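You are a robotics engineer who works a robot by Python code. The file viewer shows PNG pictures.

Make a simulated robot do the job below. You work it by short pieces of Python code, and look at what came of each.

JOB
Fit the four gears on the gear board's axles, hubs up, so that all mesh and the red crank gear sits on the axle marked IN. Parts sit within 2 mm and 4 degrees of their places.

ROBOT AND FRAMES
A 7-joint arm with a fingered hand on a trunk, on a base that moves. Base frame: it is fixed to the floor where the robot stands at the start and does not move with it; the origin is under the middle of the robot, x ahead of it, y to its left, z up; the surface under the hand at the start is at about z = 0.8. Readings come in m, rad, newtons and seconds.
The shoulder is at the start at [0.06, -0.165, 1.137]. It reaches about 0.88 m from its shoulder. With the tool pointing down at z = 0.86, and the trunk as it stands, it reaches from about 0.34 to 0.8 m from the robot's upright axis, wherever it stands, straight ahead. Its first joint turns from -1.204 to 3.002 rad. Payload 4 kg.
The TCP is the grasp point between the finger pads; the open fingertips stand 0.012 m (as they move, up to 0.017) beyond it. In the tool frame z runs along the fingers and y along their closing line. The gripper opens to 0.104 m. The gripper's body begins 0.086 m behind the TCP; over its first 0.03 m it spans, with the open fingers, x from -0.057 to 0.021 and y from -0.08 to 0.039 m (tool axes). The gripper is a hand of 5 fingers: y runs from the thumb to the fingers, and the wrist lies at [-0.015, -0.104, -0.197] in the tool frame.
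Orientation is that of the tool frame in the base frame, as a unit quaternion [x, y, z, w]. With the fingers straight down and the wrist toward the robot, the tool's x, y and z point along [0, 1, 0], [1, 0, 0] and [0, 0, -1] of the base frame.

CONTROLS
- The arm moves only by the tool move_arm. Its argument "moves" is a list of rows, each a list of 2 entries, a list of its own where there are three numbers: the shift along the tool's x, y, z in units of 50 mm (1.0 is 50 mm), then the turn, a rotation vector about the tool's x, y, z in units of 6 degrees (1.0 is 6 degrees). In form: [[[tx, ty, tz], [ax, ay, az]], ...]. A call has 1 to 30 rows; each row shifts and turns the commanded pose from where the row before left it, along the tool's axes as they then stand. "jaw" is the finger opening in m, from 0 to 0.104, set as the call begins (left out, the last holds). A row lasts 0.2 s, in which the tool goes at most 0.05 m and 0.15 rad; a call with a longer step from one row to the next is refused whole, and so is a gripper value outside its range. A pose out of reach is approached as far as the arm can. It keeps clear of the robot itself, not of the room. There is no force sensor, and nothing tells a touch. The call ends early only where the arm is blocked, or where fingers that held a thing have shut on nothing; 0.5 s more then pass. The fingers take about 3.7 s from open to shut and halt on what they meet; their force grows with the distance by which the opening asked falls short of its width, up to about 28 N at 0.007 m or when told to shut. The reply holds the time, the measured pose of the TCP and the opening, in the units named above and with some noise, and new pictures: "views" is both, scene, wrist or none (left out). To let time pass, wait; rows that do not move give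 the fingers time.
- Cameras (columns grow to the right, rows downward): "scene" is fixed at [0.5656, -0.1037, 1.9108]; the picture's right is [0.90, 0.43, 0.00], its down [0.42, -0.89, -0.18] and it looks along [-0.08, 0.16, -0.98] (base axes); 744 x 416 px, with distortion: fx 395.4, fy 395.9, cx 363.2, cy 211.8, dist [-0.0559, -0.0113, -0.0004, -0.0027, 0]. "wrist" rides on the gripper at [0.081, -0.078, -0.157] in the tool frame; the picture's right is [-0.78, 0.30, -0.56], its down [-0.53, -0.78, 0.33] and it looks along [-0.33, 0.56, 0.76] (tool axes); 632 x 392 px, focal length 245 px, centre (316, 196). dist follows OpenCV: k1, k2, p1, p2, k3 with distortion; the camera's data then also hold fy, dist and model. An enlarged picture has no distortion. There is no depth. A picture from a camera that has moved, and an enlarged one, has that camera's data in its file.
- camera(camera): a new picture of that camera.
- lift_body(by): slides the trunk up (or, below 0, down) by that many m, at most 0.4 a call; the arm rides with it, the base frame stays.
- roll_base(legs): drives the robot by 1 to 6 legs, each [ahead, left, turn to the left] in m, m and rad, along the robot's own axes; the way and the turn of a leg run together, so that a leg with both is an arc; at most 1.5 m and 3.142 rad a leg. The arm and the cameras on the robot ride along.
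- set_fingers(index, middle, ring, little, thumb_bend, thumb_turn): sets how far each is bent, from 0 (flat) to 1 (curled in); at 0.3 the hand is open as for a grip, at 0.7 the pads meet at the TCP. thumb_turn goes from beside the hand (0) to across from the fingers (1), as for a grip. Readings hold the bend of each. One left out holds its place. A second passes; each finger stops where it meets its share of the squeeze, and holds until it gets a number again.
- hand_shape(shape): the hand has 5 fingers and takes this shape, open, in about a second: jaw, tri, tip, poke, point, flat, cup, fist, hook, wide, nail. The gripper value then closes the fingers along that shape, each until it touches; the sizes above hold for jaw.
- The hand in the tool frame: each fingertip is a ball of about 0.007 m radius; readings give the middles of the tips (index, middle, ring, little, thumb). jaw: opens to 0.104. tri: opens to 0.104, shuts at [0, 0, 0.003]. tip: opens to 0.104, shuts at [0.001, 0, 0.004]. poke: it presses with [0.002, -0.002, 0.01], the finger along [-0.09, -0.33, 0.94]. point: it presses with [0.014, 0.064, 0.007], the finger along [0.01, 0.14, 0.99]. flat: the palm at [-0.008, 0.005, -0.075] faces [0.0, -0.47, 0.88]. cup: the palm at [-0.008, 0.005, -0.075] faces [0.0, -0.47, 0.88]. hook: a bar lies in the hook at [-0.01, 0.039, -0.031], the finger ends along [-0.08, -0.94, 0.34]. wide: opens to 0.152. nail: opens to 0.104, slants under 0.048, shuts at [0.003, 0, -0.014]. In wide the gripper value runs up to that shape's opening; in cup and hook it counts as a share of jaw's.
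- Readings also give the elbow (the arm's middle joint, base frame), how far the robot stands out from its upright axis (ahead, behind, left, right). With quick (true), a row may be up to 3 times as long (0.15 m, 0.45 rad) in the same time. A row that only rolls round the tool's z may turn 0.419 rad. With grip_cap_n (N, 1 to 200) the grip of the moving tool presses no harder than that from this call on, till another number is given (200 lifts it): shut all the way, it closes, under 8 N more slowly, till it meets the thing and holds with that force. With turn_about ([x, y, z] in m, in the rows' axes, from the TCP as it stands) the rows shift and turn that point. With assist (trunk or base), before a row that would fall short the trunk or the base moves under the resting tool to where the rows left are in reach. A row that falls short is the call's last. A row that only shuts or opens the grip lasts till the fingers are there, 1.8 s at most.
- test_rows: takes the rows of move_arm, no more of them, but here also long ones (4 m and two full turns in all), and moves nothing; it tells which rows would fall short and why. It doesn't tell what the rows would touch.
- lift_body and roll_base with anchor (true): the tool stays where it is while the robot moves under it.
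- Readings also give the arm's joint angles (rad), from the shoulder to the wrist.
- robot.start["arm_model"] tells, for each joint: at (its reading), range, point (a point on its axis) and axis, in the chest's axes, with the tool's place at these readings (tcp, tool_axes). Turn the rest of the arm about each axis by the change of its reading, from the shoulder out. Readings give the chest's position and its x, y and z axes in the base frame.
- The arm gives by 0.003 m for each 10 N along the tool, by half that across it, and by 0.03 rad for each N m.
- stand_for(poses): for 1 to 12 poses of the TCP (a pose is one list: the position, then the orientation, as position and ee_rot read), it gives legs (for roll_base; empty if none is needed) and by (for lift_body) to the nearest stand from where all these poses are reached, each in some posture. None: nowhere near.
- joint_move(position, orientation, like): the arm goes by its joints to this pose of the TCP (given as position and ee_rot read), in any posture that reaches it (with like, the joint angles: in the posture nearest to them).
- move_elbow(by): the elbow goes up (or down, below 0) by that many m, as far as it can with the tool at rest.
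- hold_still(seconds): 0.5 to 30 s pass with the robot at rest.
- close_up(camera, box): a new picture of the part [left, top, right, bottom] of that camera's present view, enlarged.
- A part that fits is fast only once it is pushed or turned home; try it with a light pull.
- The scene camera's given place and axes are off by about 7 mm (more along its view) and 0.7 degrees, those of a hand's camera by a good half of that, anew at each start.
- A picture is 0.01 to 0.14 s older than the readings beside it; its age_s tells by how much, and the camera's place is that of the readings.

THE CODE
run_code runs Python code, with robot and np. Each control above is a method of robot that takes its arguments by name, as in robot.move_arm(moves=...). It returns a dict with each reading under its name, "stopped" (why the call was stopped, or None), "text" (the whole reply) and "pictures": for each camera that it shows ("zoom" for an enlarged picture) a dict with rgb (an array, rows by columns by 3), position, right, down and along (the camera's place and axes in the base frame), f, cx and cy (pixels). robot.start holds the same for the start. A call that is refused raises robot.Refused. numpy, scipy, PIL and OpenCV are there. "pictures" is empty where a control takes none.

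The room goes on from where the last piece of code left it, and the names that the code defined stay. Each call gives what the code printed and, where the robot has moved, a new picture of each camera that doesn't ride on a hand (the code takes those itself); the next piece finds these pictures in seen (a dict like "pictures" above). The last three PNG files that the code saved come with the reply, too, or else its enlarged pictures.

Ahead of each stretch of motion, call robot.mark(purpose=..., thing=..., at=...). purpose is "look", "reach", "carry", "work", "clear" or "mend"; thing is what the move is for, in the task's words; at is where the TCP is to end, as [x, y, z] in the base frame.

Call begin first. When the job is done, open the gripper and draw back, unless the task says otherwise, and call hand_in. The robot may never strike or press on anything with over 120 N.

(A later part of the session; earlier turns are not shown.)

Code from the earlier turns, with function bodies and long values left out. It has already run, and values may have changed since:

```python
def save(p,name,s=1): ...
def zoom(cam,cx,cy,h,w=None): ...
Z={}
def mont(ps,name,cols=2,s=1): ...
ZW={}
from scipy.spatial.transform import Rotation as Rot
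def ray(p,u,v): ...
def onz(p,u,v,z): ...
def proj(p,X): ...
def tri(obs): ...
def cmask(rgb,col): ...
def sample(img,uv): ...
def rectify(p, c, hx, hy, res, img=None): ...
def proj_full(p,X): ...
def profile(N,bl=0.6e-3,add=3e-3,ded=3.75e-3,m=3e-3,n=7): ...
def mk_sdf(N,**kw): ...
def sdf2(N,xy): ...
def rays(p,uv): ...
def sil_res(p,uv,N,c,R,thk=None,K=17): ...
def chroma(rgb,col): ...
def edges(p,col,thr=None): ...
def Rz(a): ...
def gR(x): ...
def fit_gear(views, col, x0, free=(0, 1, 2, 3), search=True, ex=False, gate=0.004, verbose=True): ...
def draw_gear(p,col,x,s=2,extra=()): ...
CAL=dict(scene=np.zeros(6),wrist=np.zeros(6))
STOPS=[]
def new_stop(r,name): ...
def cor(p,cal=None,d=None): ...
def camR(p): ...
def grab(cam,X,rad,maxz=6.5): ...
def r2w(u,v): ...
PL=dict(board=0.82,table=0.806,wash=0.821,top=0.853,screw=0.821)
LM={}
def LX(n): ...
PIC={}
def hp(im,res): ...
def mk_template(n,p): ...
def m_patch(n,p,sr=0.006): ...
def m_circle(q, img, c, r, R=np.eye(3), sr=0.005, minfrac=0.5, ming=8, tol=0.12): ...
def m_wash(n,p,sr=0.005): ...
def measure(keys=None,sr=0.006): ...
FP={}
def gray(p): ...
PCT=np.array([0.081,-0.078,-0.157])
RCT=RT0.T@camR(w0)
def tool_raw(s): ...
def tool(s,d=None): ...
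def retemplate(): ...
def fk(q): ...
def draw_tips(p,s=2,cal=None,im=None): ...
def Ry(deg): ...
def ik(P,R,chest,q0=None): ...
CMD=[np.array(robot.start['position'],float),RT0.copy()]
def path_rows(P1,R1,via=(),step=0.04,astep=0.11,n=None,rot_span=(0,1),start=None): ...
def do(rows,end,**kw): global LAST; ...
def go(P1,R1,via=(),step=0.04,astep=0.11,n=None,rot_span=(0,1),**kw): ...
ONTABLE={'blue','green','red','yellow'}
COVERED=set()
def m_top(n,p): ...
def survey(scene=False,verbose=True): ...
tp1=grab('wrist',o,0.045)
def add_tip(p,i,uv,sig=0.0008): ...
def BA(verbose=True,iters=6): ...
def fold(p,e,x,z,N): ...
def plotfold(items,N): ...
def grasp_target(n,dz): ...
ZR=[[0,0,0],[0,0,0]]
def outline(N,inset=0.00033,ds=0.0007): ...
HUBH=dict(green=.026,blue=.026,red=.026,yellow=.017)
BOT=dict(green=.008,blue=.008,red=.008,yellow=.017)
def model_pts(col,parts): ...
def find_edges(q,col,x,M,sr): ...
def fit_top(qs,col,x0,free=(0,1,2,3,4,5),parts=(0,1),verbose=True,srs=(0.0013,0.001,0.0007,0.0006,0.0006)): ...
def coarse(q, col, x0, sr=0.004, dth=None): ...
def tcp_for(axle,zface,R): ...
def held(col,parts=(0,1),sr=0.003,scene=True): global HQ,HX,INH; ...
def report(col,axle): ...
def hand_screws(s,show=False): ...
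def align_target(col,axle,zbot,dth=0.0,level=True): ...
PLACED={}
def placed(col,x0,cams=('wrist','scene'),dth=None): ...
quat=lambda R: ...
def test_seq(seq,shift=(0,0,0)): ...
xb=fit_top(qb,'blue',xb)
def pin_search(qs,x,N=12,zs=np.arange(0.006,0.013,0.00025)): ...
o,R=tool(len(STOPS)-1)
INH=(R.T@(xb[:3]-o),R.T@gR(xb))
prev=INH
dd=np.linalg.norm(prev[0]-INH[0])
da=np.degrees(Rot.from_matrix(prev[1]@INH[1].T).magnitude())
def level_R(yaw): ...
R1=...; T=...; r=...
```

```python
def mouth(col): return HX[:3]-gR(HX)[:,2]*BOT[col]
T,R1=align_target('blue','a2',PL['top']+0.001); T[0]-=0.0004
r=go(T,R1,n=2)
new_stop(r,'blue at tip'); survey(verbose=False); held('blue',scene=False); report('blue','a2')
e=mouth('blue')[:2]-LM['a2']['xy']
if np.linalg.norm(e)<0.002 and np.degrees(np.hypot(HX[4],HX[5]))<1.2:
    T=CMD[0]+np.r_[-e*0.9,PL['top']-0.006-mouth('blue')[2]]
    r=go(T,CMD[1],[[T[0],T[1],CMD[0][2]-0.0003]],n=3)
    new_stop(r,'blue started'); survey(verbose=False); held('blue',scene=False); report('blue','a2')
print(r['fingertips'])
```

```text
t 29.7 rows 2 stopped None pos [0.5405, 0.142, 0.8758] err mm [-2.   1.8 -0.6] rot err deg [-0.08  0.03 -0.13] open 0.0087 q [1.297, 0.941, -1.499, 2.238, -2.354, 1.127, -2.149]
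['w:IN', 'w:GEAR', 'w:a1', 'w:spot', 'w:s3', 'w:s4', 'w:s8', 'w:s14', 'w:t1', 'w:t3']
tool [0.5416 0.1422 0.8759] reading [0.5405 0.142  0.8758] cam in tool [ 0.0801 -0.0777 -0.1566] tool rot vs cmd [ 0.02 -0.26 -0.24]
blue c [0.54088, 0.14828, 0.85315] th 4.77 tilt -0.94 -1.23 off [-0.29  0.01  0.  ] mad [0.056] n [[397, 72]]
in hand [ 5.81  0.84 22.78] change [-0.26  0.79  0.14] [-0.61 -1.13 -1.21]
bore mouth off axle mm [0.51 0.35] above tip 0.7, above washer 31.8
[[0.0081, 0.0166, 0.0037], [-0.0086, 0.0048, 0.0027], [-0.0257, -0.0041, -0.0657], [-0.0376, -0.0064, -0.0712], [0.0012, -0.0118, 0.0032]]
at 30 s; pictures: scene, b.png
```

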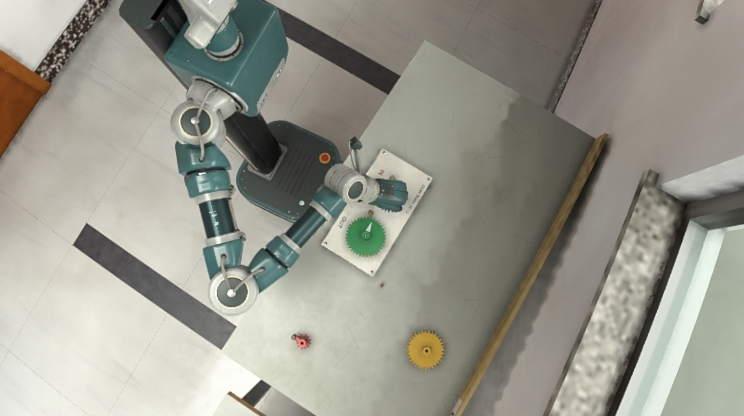

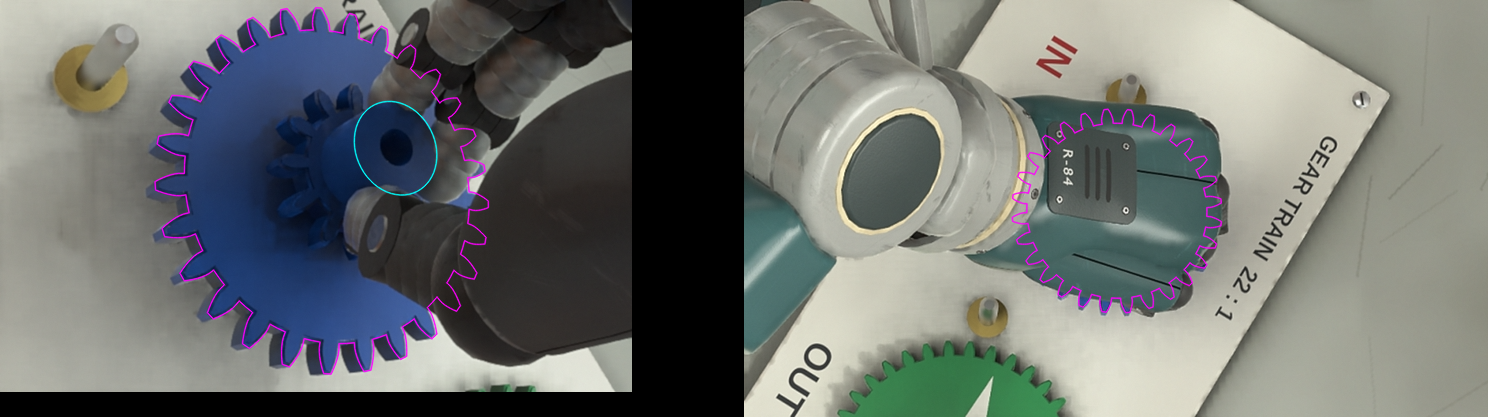

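```python
T,R1=align_target('blue','a2',PL['top']-0.012)
r=go(T,R1,[[T[0],T[1],CMD[0][2]-0.003]],n=4,rot_span=(0,0.6))
new_stop(r,'blue started'); survey(verbose=False); held('blue',scene=False); report('blue','a2'); print(r['fingertips'])
```

```text
t 31.1 rows 4 stopped None pos [0.5412, 0.1423, 0.8638] err mm [-1.5  3.   0.3] rot err deg [-0.09 -0.16 -0.26] open 0.0087 q [1.271, 0.942, -1.506, 2.213, -2.358, 1.089, -2.155]
['w:IN', 'w:GEAR', 'w:TRAIN', 'w:a1', 'w:spot', 'w:s3', 'w:s4', 'w:s8', 'w:s14', 'w:t1', 'w:t3']
tool [0.5424 0.1418 0.863 ] reading [0.5412 0.1423 0.8638] cam in tool [ 0.0798 -0.0772 -0.1552] tool rot vs cmd [ 0.02 -0.36 -0.23]
blue c [0.54076, 0.14793, 0.84051] th 7.57 tilt 0.41 1.46 off [-0.31  0.02  0.  ] mad [0.045] n [[394, 72]]
in hand [ 5.76  0.26 22.62] change [-0.05 -0.58 -0.15] [ 1.3   1.15 -2.71]
bore mouth off axle mm [-0.02  0.19] above tip -11.8, above washer 19.2
[[0.008, 0.0152, 0.0043], [-0.0086, 0.0048, 0.0027], [-0.0257, -0.0041, -0.0657], [-0.0376, -0.0064, -0.0712], [-0.0007, -0.0116, 0.0029]]
at 31 s; pictures: scene, b.png
```

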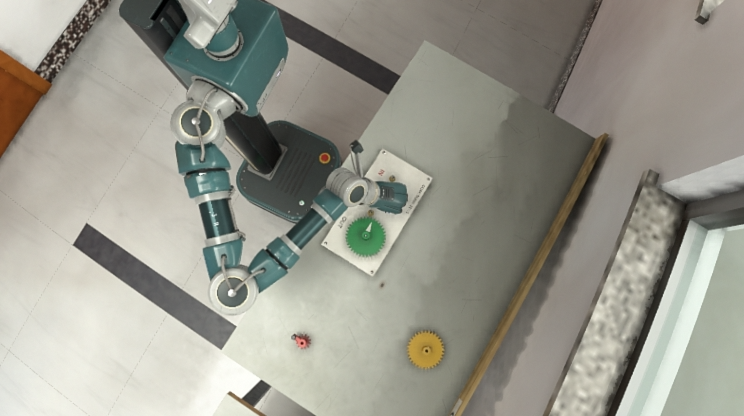

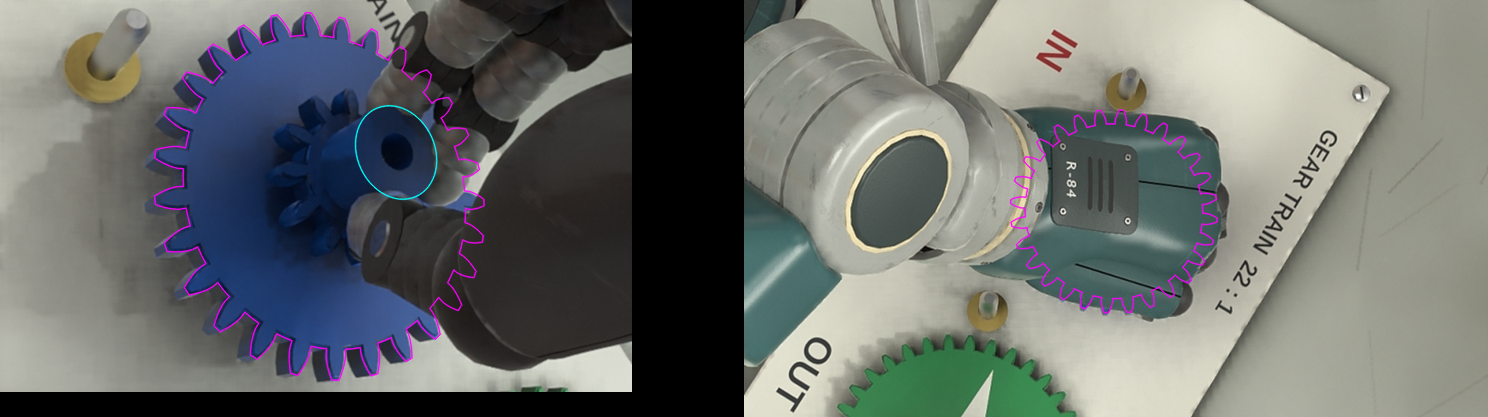

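```python
SEAT=PLACED['green'][2]-0.008
HX[4:6]*=0.6
T,R1=align_target('blue','a2',SEAT-0.001)
r=go(T,R1,step=0.008)
new_stop(r,'blue down'); survey(verbose=False); held('blue',scene=False); report('blue','a2'); print(r['fingertips'])
```

```text
t 32.3 rows 4 stopped None pos [0.5395, 0.1409, 0.8445] err mm [-2.6  1.6 -0.1] rot err deg [ 0.08 -0.05 -0.27] open 0.0096 q [1.227, 0.942, -1.524, 2.208, -2.429, 1.063, -2.136]
['w:IN', 'w:GEAR', 'w:TRAIN', 'w:a1', 'w:s3', 'w:s8', 'w:s14', 'w:t3']
tool [0.5413 0.1417 0.8448] reading [0.5395 0.1409 0.8445] cam in tool [ 0.0811 -0.0767 -0.158 ] tool rot vs cmd [ 0.11 -0.18 -0.18]
blue c [0.54037, 0.1476, 0.82256] th 10.72 tilt 0.23 0.59 off [-0.28 -0.14  0.  ] mad [0.064] n [[403, 72]]
in hand [ 5.39  0.6  22.42] change [-0.37  0.35 -0.2 ] [-0.13  0.08 -3.1 ]
bore mouth off axle mm [-0.25 -0.18] above tip -29.8, above washer 1.2
[[0.0078, 0.0162, 0.0046], [-0.0089, 0.0063, 0.0025], [-0.0257, -0.0041, -0.0657], [-0.0376, -0.0064, -0.0712], [-0.0002, -0.0121, 0.0018]]
at 32 s; pictures: scene, b.png
```

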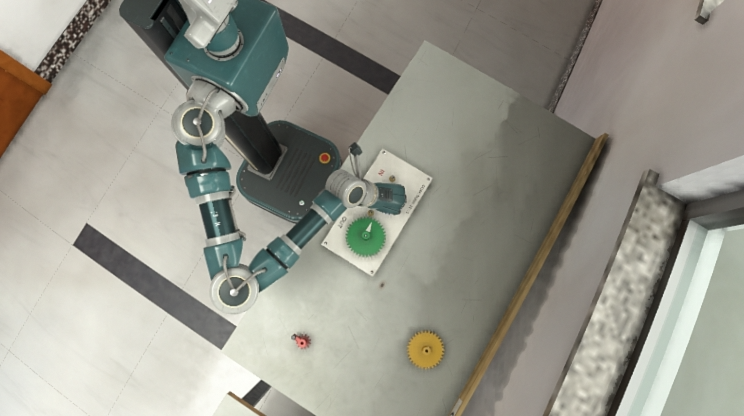

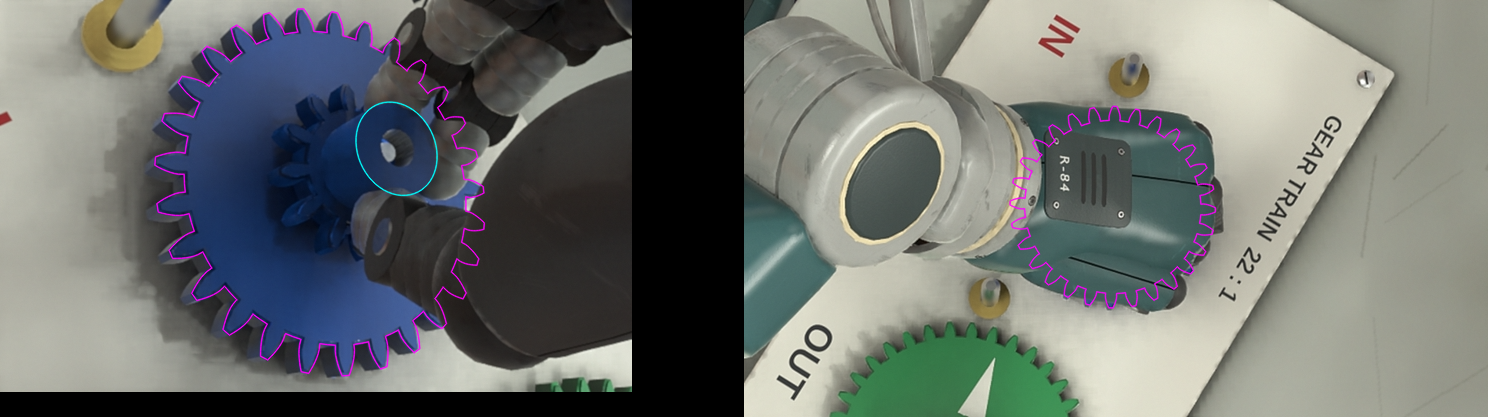

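```python
COVERED.add('a2'); PLACED['blue']=HX.copy()
K,e=tri([(cor(Z['red']),315,595-417),(cor(ZW['red']),366,699-392)]); Rr=FP['hub_red']; print(K,e,K-Rr,np.degrees(np.arctan2(*(K-Rr)[1::-1])))
o,R=tool(1); oo,d=ray(cor(tp1),1095/2,162/2); oo=R.T@(oo-o); d=R.T@d
for xx in(-0.016,-0.02,-0.024): print('ring joint',oo+d*(xx-oo[0])/d[0])
xr=np.r_[Rr-[0,0,.026],np.radians(8.4),0,0]; xr=fit_top([cor(PIC[(1,'wrist','hub_red')]),cor(Z['red'])],'red',xr,free=(0,1,3))
HUBT=np.array([0.0,0.002,0]); R1=Ry(-83); T=Rr+[0,0,0.018]-R1@HUBT-[-0.0005,0.0015,0.001]
via=[CMD[0]+[0,0,0.075],[0.53,0.03,0.925],[0.50,-0.2,0.925],[T[0],T[1],0.92]]
rows,poses=path_rows(T,R1,via,step=0.042,astep=0.145,rot_span=(0.05,0.93))
for p,R in poses: print(p,round(np.degrees(np.arctan2(R[1,1],R[0,1]))))
print(robot.test_rows(moves=rows)['text'])
```

```text
[ 0.4699 -0.2984  0.8516] [np.float64(0.2), np.float64(0.2)] [-0.0251  0.0072  0.0171] 164.02043755807824
ring joint [-0.016   0.0195 -0.0438]
ring joint [-0.02    0.0238 -0.039 ]
ring joint [-0.024   0.0281 -0.0341]
red c [0.49504, -0.30556, 0.8085] th 8.51 tilt 0.00 0.00 off [-0.32  0.   -0.    0.22 -0.02  0.  ] mad [0.047, 0.128] n [[187, 72], [230, 72]]
[0.5421 0.1388 0.8557] 25
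[0.5415 0.1336 0.88  ] 23
[0.539  0.1115 0.9075] 15
[0.5351 0.0779 0.9195] 6
[0.5309 0.0423 0.923 ] -2
[0.5265 0.0065 0.9239] -10
[ 0.5221 -0.0293  0.9244] -18
[ 0.5176 -0.0651  0.9246] -27
[ 0.5133 -0.1009  0.9247] -35
[ 0.5092 -0.1367  0.9245] -43
[ 0.5053 -0.1726  0.924 ] -52
[ 0.5019 -0.2085  0.9232] -60
[ 0.4991 -0.2443  0.9201] -68
[ 0.4968 -0.2783  0.9089] -76
[ 0.4955 -0.3005  0.8815] -83
[ 0.4953 -0.3048  0.8598] -83
[ 0.4953 -0.3051  0.8515] -83
every row is in reach
fingertips at the last pose, as now bent (base frame): [[0.502, -0.318, 0.849], [0.483, -0.31, 0.85], [0.466, -0.302, 0.918], [0.454, -0.302, 0.923], [0.489, -0.291, 0.851]]
at 32 s; pictures: scene
```

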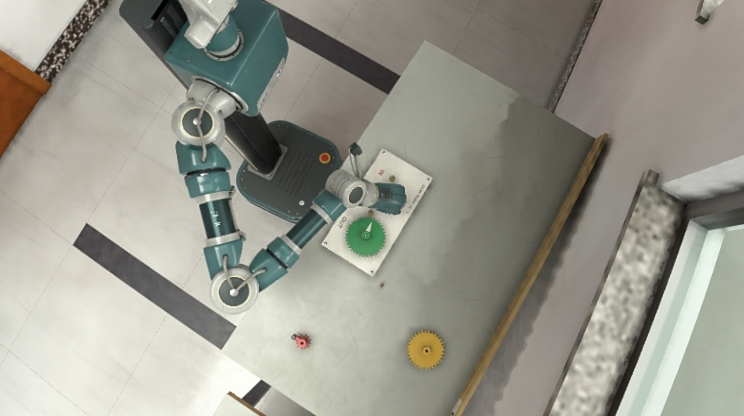

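```python
R1=Ry(-86); T=Rr+[0,0,0.018]-R1@HUBT-[-0.0005,0.001,0.001]
robot.mark(purpose='clear',thing='blue gear',at=(CMD[0]+[0,0,0.04]).tolist())
r=do([ZR],CMD,jaw=0.034)
robot.mark(purpose='reach',thing='red crank gear',at=[float(T[0]),float(T[1]),0.829])
via=[CMD[0]+[0,0,0.08],[0.53,0.03,0.925],[0.50,-0.2,0.925],[T[0],T[1],0.92]]
r=go(T,R1,via,step=0.042,astep=0.145,rot_span=(0.05,0.93),jaw=0.044)
w=new_stop(r,'over red'); survey(verbose=False)
p=grab('wrist',xr[:3]+[0,0,0.015],0.04); xr2=fit_top([cor(p)],'red',coarse(cor(p),'red',xr,0.002,0.03),free=(0,1,2,3),parts=(0,1,2)); save({'rgb':draw_tips(p,im=draw_gear(cor(p),'red',xr2,2))},'a.png')
T=grasp_target('red',-0.0055); print(T,T-CMD[0],FP['hub_red'])
q1=cor(grab('scene',PLACED['blue'][:3],0.05)); q2=cor(grab('scene',PLACED['green'][:3],0.06))
x=PLACED['blue'].copy(); x[4:]=0; x[2]=SEAT+0.008
PLACED['blue']=fit_top([q1],'blue',coarse(q1,'blue',x,0.001),free=(0,1,3)); fit_top([q1],'blue',PLACED['blue'],free=(0,1,3,4,5)); fit_top([q2],'green',PLACED['green'],free=(0,1,3)); print(LM['a2']['xy'],LM['a4']['xy'])
mont([draw_gear(q1,'blue',PLACED['blue'],1),draw_gear(q2,'green',PLACED['green'],1)],'b.png')
```

```text
t 33.8 rows 1 stopped None pos [0.5391, 0.1416, 0.8446] err mm [-3.   2.3  0. ] rot err deg [ 0.14  0.05 -0.27] open 0.035 q [1.227, 0.942, -1.524, 2.208, -2.431, 1.065, -2.138]
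t 38.5 rows 18 stopped None pos [0.4922, -0.302, 0.8535] err mm [-3.2  2.6  2. ] rot err deg [ 0.12 -0.23 -0.33] open 0.041 q [1.134, 1.487, -1.363, 1.861, -2.285, 1.587, -1.194]
['w:s10', 'w:hub_red']
tool [ 0.4933 -0.3031  0.8521] reading [ 0.4922 -0.302   0.8535] cam in tool [ 0.0829 -0.076  -0.1567] tool rot vs cmd [-0.06 -0.1  -0.39]
red c [0.49468, -0.30692, 0.80757] th 8.40 tilt 0.00 0.00 off [-0.24 -0.03  0.01] mad [0.06] n [[203, 72, 58]]
[ 0.497  -0.3059  0.8286] [ 0.0016 -0.0013 -0.0229] [ 0.4951 -0.3064  0.8347]
blue c [0.54005, 0.14734, 0.82255] th 11.00 tilt 0.00 0.00 off [-0.03 -0.05  0.  ] mad [0.155] n [[588, 72]]
blue c [0.54, 0.14735, 0.82255] th 11.03 tilt 0.37 0.11 off [-0.06 -0.07  0.  ] mad [0.119] n [[588, 72]]
green c [0.52502, 0.02117, 0.82255] th 8.58 tilt -0.03 -0.05 off [0.32 0.04 0.  ] mad [0.153] n [[720, 72]]
[0.5404 0.1474] [0.5248 0.0215]
at 39 s; pictures: scene, a.png, b.png
```

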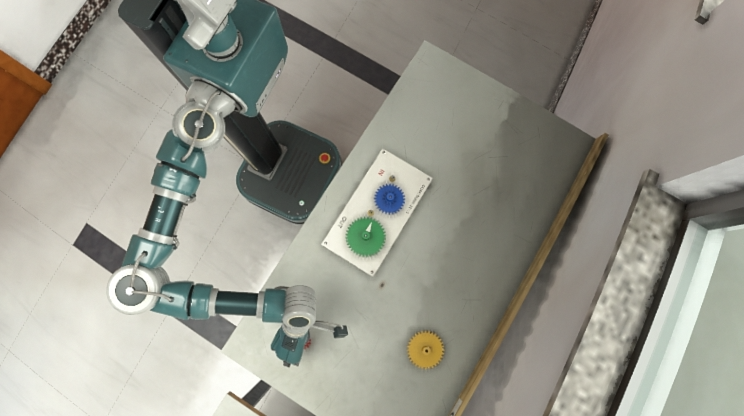

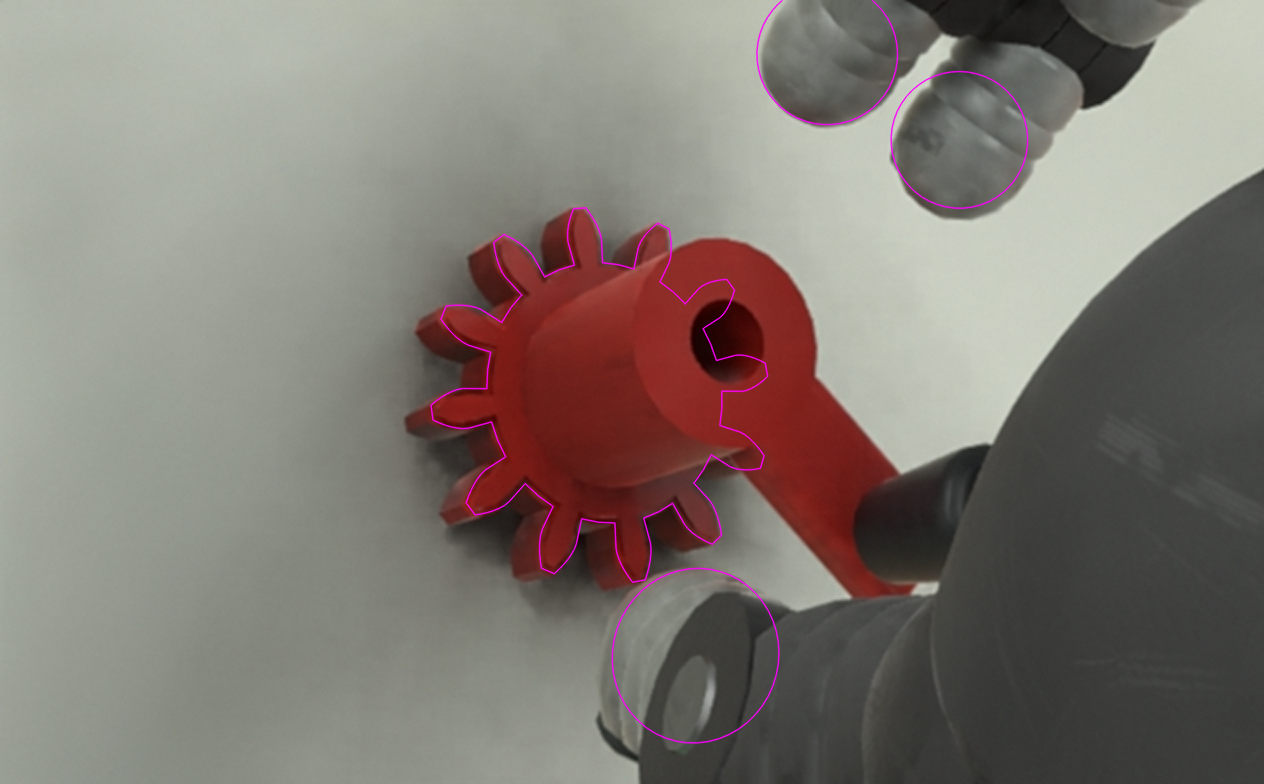

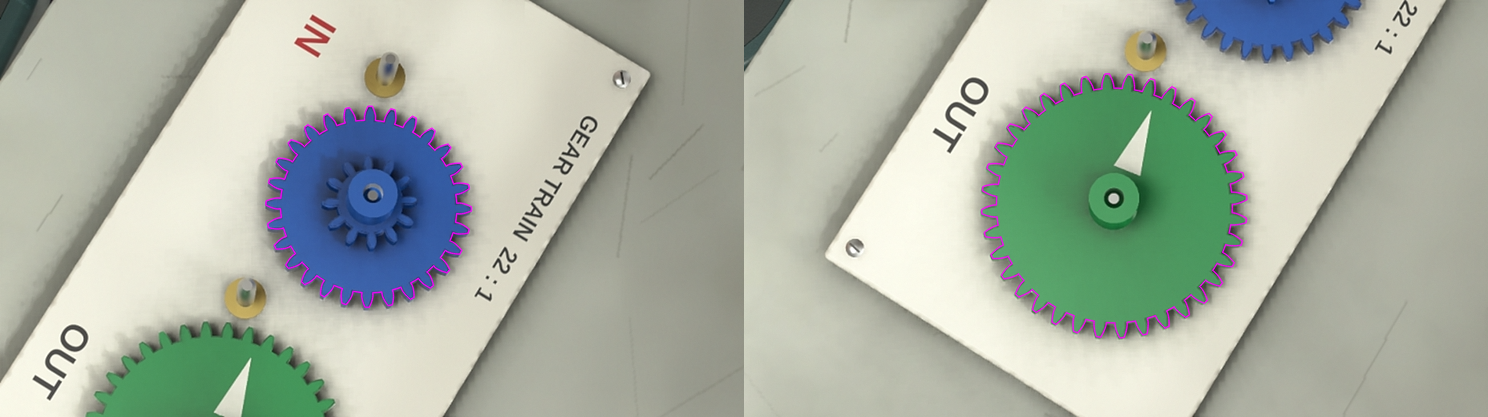

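```python
T=CMD[0]+np.array([0.0009,-0.0012,-0.0233])
r=go(T,CMD[1],step=0.011,jaw=0.032)
new_stop(r,'round red'); survey(verbose=False)
o,R=tool(len(STOPS)-1); INH=(R.T@(xr2[:3]-o),R.T@gR(xr2)); held('red',parts=(0,1,2),scene=False)
if abs(INH[0][0])<0.0015 and abs(INH[0][1]-0.002)<0.0025:
    r=do([ZR],CMD,jaw=0.0,grip_cap_n=11); print(r['fingertips'])
    ONTABLE.discard('red')
    new_stop(r,'red gripped'); survey(verbose=False); held('red',parts=(0,1,2),scene=False)
```

```text
t 39.8 rows 4 stopped None pos [0.4924, -0.3049, 0.8291] err mm [-3.9  0.9  0.9] rot err deg [ 0.12 -0.23 -0.33] open 0.0311 q [1.093, 1.471, -1.386, 1.834, -2.309, 1.534, -1.162]
['w:s10', 'w:hub_red']
tool [ 0.4929 -0.3058  0.8287] reading [ 0.4924 -0.3049  0.8291] cam in tool [ 0.0815 -0.0771 -0.1563] tool rot vs cmd [ 0.07 -0.2  -0.37]
red c [0.49516, -0.30628, 0.80897] th 8.47 tilt -0.14 0.07 off [-0.31 -0.   -0.1 ] mad [0.049] n [[200, 72, 61]]
in hand [ 2.17  0.68 19.73] change [ 0.52 -0.6  -1.4 ] [-0.13 -0.07 -0.07]
at 40 s; pictures: scene, b.png
```

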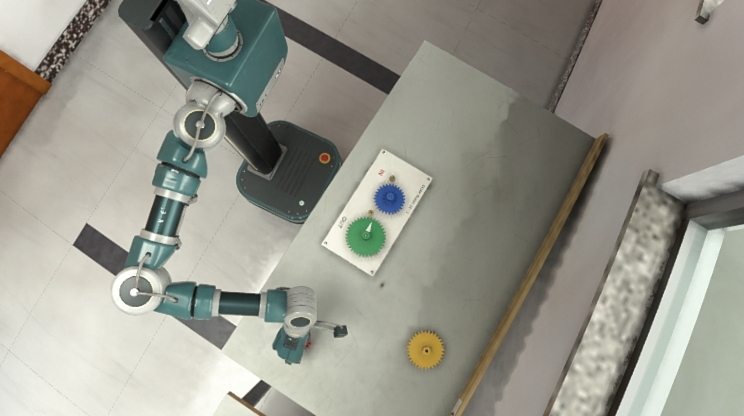

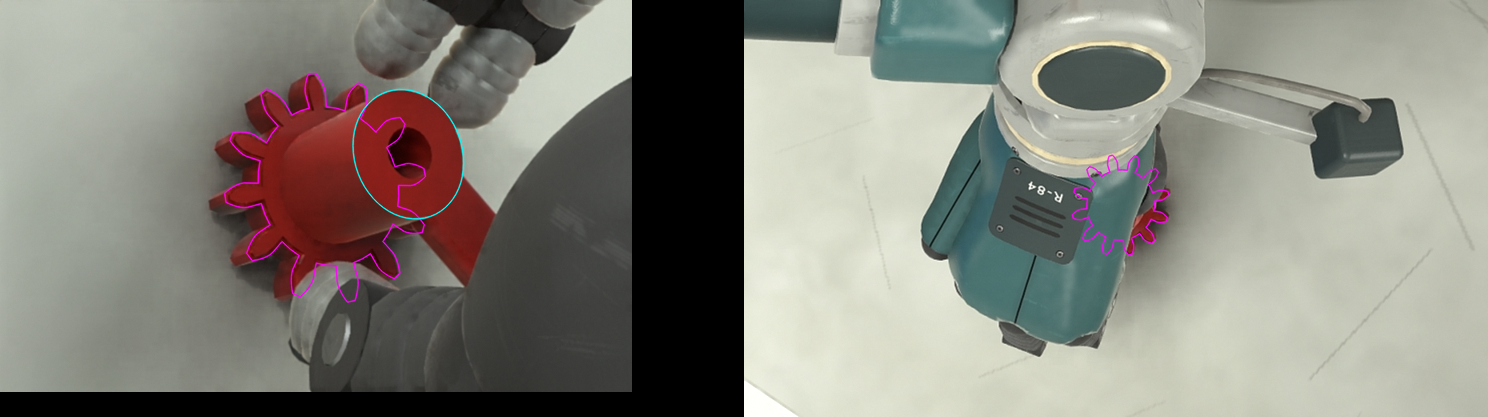

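```python
r=go(CMD[0]+CMD[1]@np.array([0.0024,-0.0007,0]),CMD[1],n=1,jaw=0.026)
r=do([ZR],CMD,jaw=0.0,grip_cap_n=11); print(r['fingertips'])
ONTABLE.discard('red')
new_stop(r,'red gripped'); survey(verbose=False); INH=(INH[0]+[-0.0015,0.001,0],INH[1]); held('red',parts=(0,1,2),scene=False)
```

```text
t 40.5 rows 1 stopped None pos [0.4951, -0.3033, 0.8287] err mm [-3.5  1.6  0.5] rot err deg [ 0.12 -0.11 -0.33] open 0.0277 q [1.094, 1.461, -1.384, 1.829, -2.309, 1.538, -1.162]
t 42.3 rows 1 stopped None pos [0.4947, -0.3026, 0.8275] err mm [-3.9  2.3 -0.7] rot err deg [ 0.12 -0.23 -0.33] open 0.0089 q [1.094, 1.461, -1.384, 1.831, -2.309, 1.539, -1.161]
[[0.009, 0.0067, 0.0039], [-0.0088, 0.007, 0.0043], [-0.0239, -0.0073, -0.0614], [-0.0362, -0.0069, -0.0673], [-0.0003, -0.019, 0.0031]]
['w:s10']
tool [ 0.4961 -0.3036  0.8288] reading [ 0.4947 -0.3026  0.8275] cam in tool [ 0.0828 -0.077  -0.1578] tool rot vs cmd [-0.02 -0.17 -0.22]
red c [0.5036, -0.30296, 0.81804] th 8.96 tilt 0.50 -6.30 off [-0.49 -0.43  0.38] mad [0.048] n [[63, 10, 9]]
in hand [ 7.5  -0.14 10.78] change [ 6.82 -1.82 -8.95] [ 0.29  6.42 -0.34]
at 42 s; pictures: scene, b.png
```

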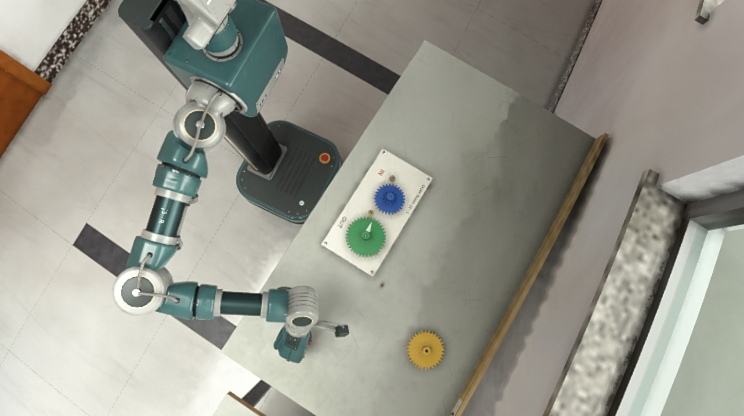

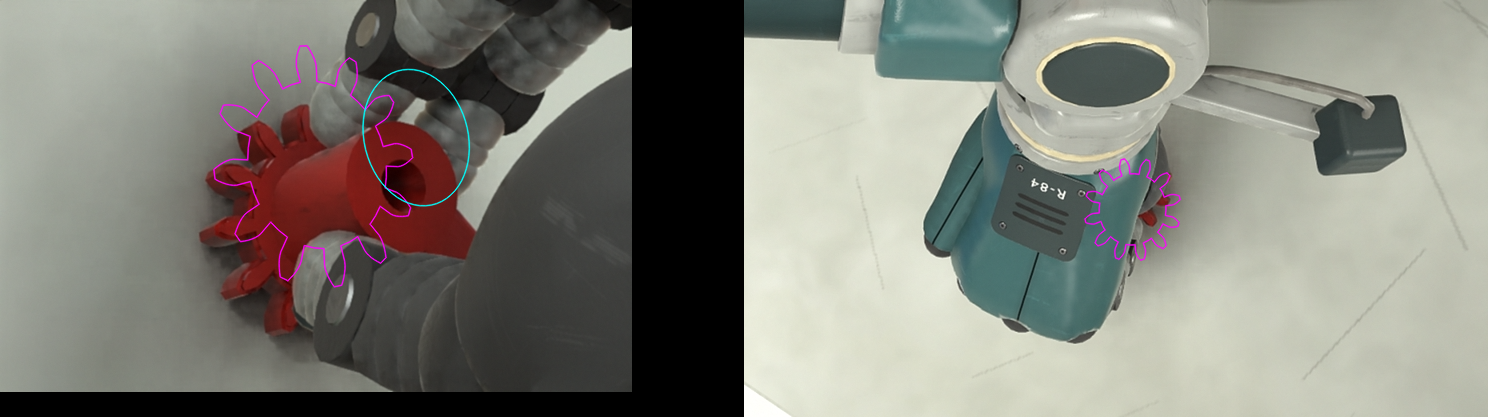

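```python
o,R=tool(len(STOPS)-1); q=HQ[0]
x=np.r_[o+R@np.array([0,-0.0055,0.0202]),np.radians(8.4),0,0]
x=coarse(q,'red',x,0.003); x=fit_top([q],'red',x,free=(0,1,3),parts=(0,)); x=fit_top([q],'red',x,free=(0,1,3,4,5),parts=(0,1,2)); x=fit_top([q],'red',x,parts=(0,1,2))
INH=(R.T@(x[:3]-o),R.T@gR(x)); HX=x; print(INH[0])
save({'rgb':draw_gear(q,'red',x,2,[(0.0105,0.026)])},'a.png')
def mesh_err(th_m,Nm,am,th_f,Nf,af):
    # turn (rad) that the moving gear needs so that its teeth meet the fixed gear's gaps
    d=LM[af]['xy']-LM[am]['xy']; phi=np.arctan2(d[1],d[0])
    u=((th_m-phi)*Nm+(th_f-phi-np.pi)*Nf)/(2*np.pi)-0.5
    return -((u+0.5)%1-0.5)*2*np.pi/Nm
yaw_now=np.degrees(np.arctan2(R[1,1],R[0,1]))
Y=FP['hub_yellow']
for y in(-30,-20,-10,0,10):
    y2=y+np.degrees(mesh_err(HX[3]+np.radians(y-yaw_now),12,'a1',PLACED['blue'][3],28,'a2'))
    Rn=Ry(y2); T=tcp_for('a1',0.8225,Rn); cam=T+Rn@(PCT+RCT@CAL['wrist'][:3]); c=(Rn@RCT).T@(np.r_[Y[:2],0.805]-cam); dist=np.linalg.norm((Y-cam)[:2])
    print(y,round(y2,1),'yellow at px',(np.array([316,196])+245*c[:2]/c[2]).round(),'sees in to r',round(44.25-10/((cam[2]-0.81)/(dist-0.044)),1))
```

```text
red c [0.49532, -0.29939, 0.80859] th 7.99 tilt 0.00 0.00 off [-0.32  0.    0.  ] mad [0.075] n [[131]]
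red c [0.49528, -0.29937, 0.80859] th 7.68 tilt 0.75 0.26 off [-0.29 -0.06  0.02] mad [0.048] n [[133, 72, 63]]
red c [0.49582, -0.29879, 0.81006] th 7.92 tilt 0.35 0.57 off [-0.36 -0.   -0.13] mad [0.045] n [[134, 72, 63]]
[-0.     -0.0048  0.0187]
-30 -16.3 yellow at px [466. 154.] sees in to r 14.9
-20 -16.3 yellow at px [466. 154.] sees in to r 14.9
-10 -16.3 yellow at px [466. 154.] sees in to r 14.9
0 13.7 yellow at px [516. 275.] sees in to r 15.2
10 13.7 yellow at px [516. 275.] sees in to r 15.2
at 42 s; pictures: a.png
```

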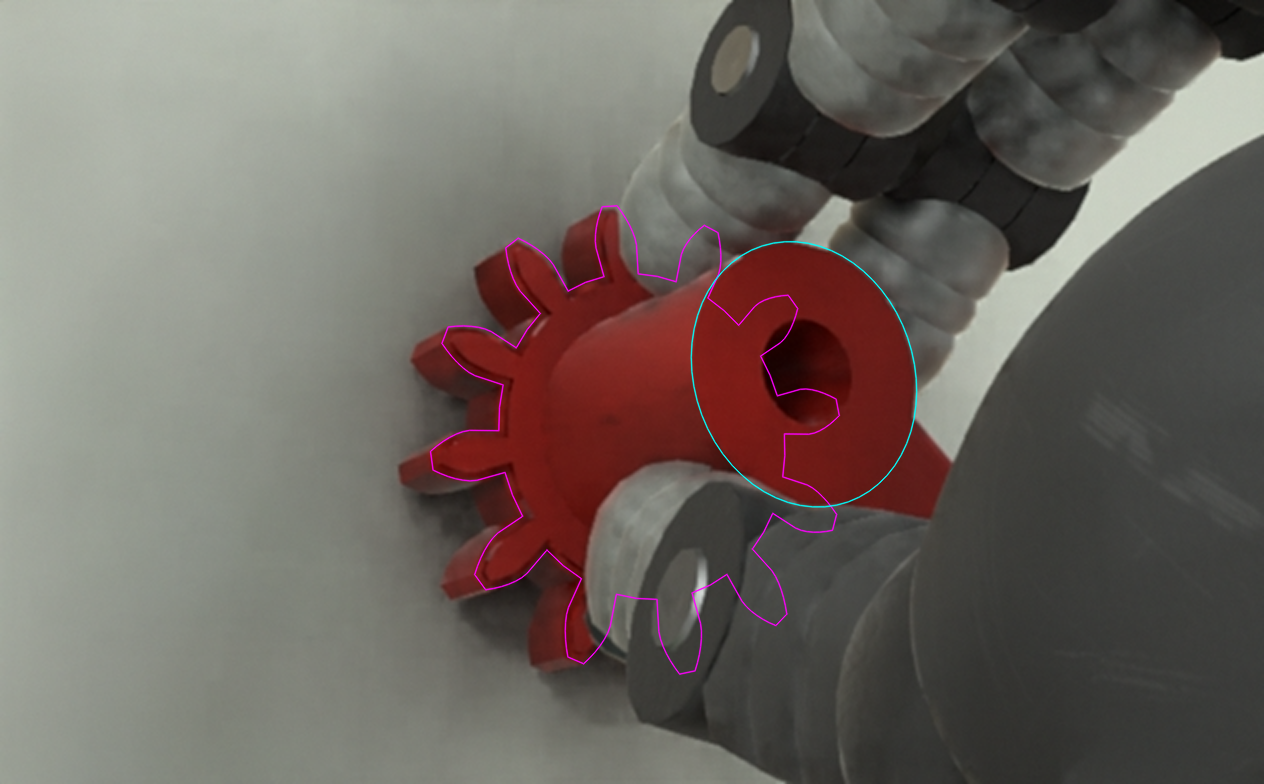

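```python
x=fit_top([q],'red',np.r_[0.49528,-0.29937,0.8087,HX[3:6]],free=(0,1,3,4,5),parts=(0,1,2)); INH=(R.T@(x[:3]-o),R.T@gR(x))
R1=level_R(-16.2); T=tcp_for('a1',PL['top']+0.008+0.007,R1)-[-0.001,0.002,0.0005]
via=[CMD[0]+[0,0,0.085],[0.50,-0.2,0.918],[0.515,0.1,0.918],[T[0],T[1],0.92]]
rows,poses=path_rows(T,R1,via,step=0.04,astep=0.12,rot_span=(0.05,0.93)); print(robot.test_rows(moves=rows)['text'])
robot.mark(purpose='carry',thing='red crank gear',at=[float(T[0]),float(T[1]),0.842])
r=do(rows,poses[-1]); print(r['fingertips'])
w=new_stop(r,'red over a1'); save(w,'a.png',2); survey(verbose=False); held('red',parts=(0,1,2),scene=False); report('red','a1')
print('mesh',np.degrees(mesh_err(HX[3],12,'a1',PLACED['blue'][3],28,'a2')))
yp=grab('wrist',np.r_[Y[:2],0.81],0.05); save(yp,'c.png',2)
```

```text
red c [0.49532, -0.29933, 0.8087] th 7.72 tilt 0.71 0.28 off [-0.29 -0.06  0.01] mad [0.049] n [[133, 72, 63]]
every row is in reach
fingertips at the last pose, as now bent (base frame): [[0.535, 0.211, 0.876], [0.53, 0.193, 0.876], [0.511, 0.183, 0.941], [0.508, 0.171, 0.947], [0.507, 0.209, 0.877]]
t 46.1 rows 17 stopped None pos [0.5261, 0.2031, 0.8798] err mm [-1.1  1.   0.7] rot err deg [-0.05 -0.07 -0.22] open 0.0088 q [1.487, 0.489, -1.686, 2.169, -2.334, 1.742, -1.19]
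[[0.009, 0.0067, 0.0039], [-0.0084, 0.0082, 0.0042], [-0.0245, -0.0054, -0.0637], [-0.0373, -0.0054, -0.0707], [-0.0003, -0.019, 0.0031]]
['w:IN', 'w:OUT', 'w:GEAR', 'w:TRAIN', 'w:s3', 'w:s4', 'w:s8', 'w:s14', 'w:hub_yellow']
tool [0.5279 0.204  0.8804] reading [0.5261 0.2031 0.8798] cam in tool [ 0.0826 -0.0762 -0.1562] tool rot vs cmd [ 0.01 -0.3  -0.27]
red c [0.52248, 0.2072, 0.86401] th 77.98 tilt 0.03 -0.61 off [-0.28  0.1  -0.3 ] mad [0.051] n [[134, 72, 62]]
in hand [ 1.42 -6.42 16.26] change [ 1.97 -2.12 -3.83] [-0.29  0.12 -0.51]
bore mouth off axle mm [0.21 2.45] above tip 11.8, above washer 42.8
mesh -0.19406852522525941
at 46 s; pictures: scene, a.png, b.png, c.png
```

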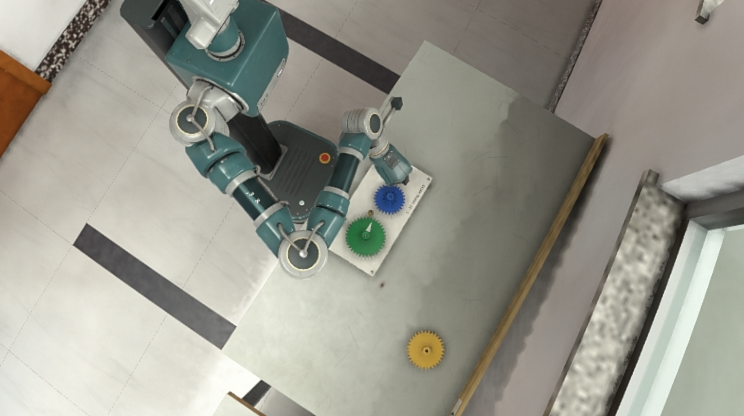

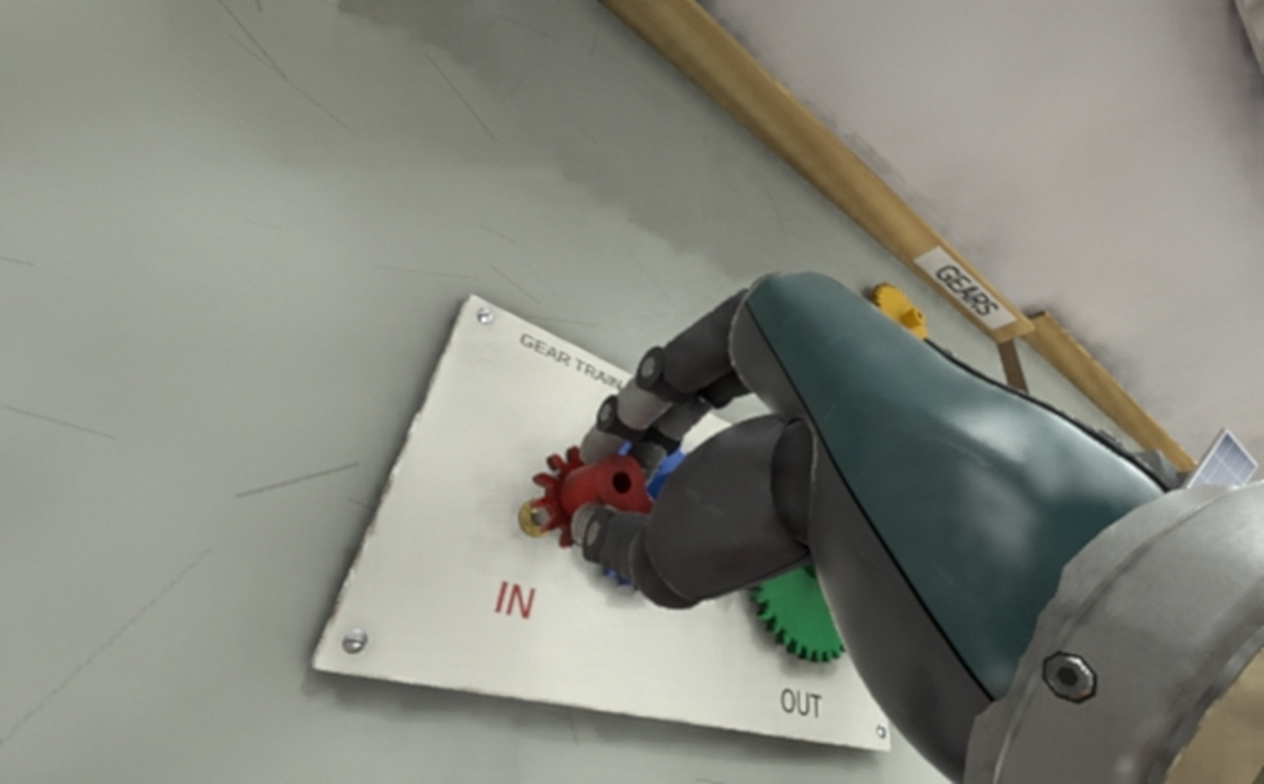

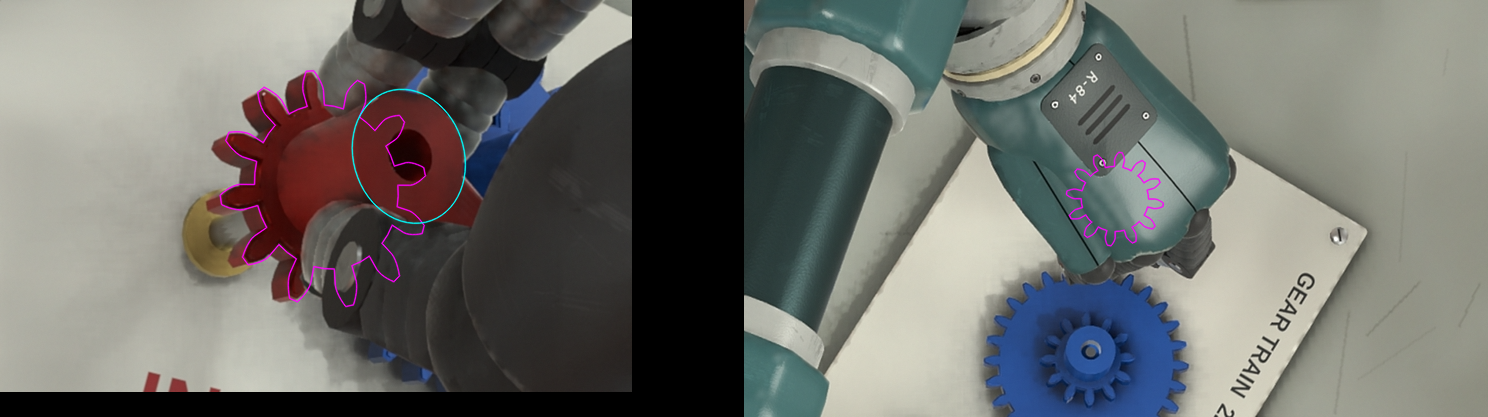

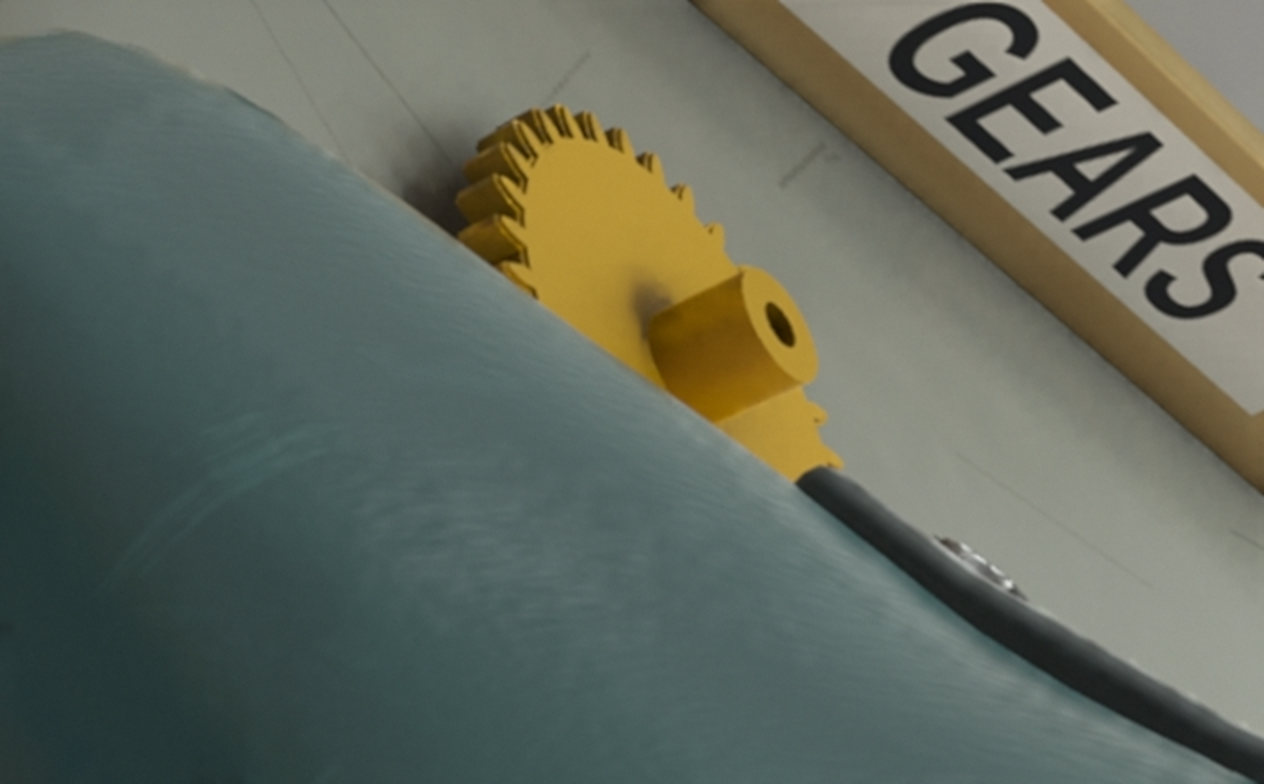

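```python
def held_z(col,zh,parts=(0,1,2)):
    global INH,HX,HQ
    s=len(STOPS)-1; o,R=tool(s); cam=PCT+RCT@CAL['wrist'][:3]; c=cam+(INH[0]-cam)*(zh-cam[2])/(INH[0][2]-cam[2]); c=o+R@c; G=R@INH[1]; z=G[:,2]
    x=np.r_[c,np.arctan2(G[1,0],G[0,0]),-z[1],z[0]]
    HQ=[cor(grab('wrist',c+[0,0,0.008],0.03)) for i in range(2)]
    x=coarse(HQ[0],col,x,0.002,np.radians(3)); x=fit_top(HQ,col,x,free=(0,1,3,4,5),parts=parts)
    new=(R.T@(x[:3]-o),R.T@gR(x)); print('in hand',(new[0]*1e3).round(2),np.degrees(Rot.from_matrix(new[1]@INH[1].T).as_rotvec()).round(2)); INH=new; HX=x
    save({'rgb':draw_gear(HQ[0],col,x,2,[(0.0105,HUBH[col])])},'b.png')
held_z('red',0.020); report('red','a1')
T,R1=align_target('red','a1',PL['top']+0.0015,level=False)
r=go(T,R1,n=2)
new_stop(r,'red at tip'); survey(verbose=False); held_z('red',0.020); report('red','a1'); print('mesh',np.degrees(mesh_err(HX[3],12,'a1',PLACED['blue'][3],28,'a2')))
```

```text
red c [0.52375, 0.20512, 0.86029] th 78.54 tilt 0.48 -0.58 off [-0.14 -0.03 -0.   -0.14 -0.03  0.  ] mad [0.041, 0.042] n [[133, 72, 63], [134, 72, 63]]
in hand [-0.25 -4.69 20.  ] [ 0.16  0.42 -0.56]
bore mouth off axle mm [1.47 0.43] above tip 8.0, above washer 39.1
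t 47.2 rows 2 stopped None pos [0.5246, 0.2044, 0.8739] err mm [-1.1  2.8  1.3] rot err deg [-0.05 -0.07 -0.22] open 0.0088 q [1.477, 0.487, -1.696, 2.173, -2.349, 1.74, -1.18]
['w:IN', 'w:OUT', 'w:GEAR', 'w:TRAIN', 'w:s3', 'w:s4', 'w:s8', 'w:s14', 'w:hub_yellow']
tool [0.5258 0.2044 0.8735] reading [0.5246 0.2044 0.8739] cam in tool [ 0.0816 -0.0773 -0.1561] tool rot vs cmd [ 0.01 -0.24 -0.23]
red c [0.5216, 0.20568, 0.85344] th 78.55 tilt 0.69 -0.50 off [-0.21 -0.03 -0.   -0.22 -0.03 -0.  ] mad [0.052, 0.05] n [[137, 72, 61], [135, 72, 62]]
in hand [-0.15 -4.7  20.  ] [0.07 0.19 0.04]
bore mouth off axle mm [-0.77  0.97] above tip 1.3, above washer 32.3
mesh -0.7959076957225975
at 47 s; pictures: scene, b.png
```

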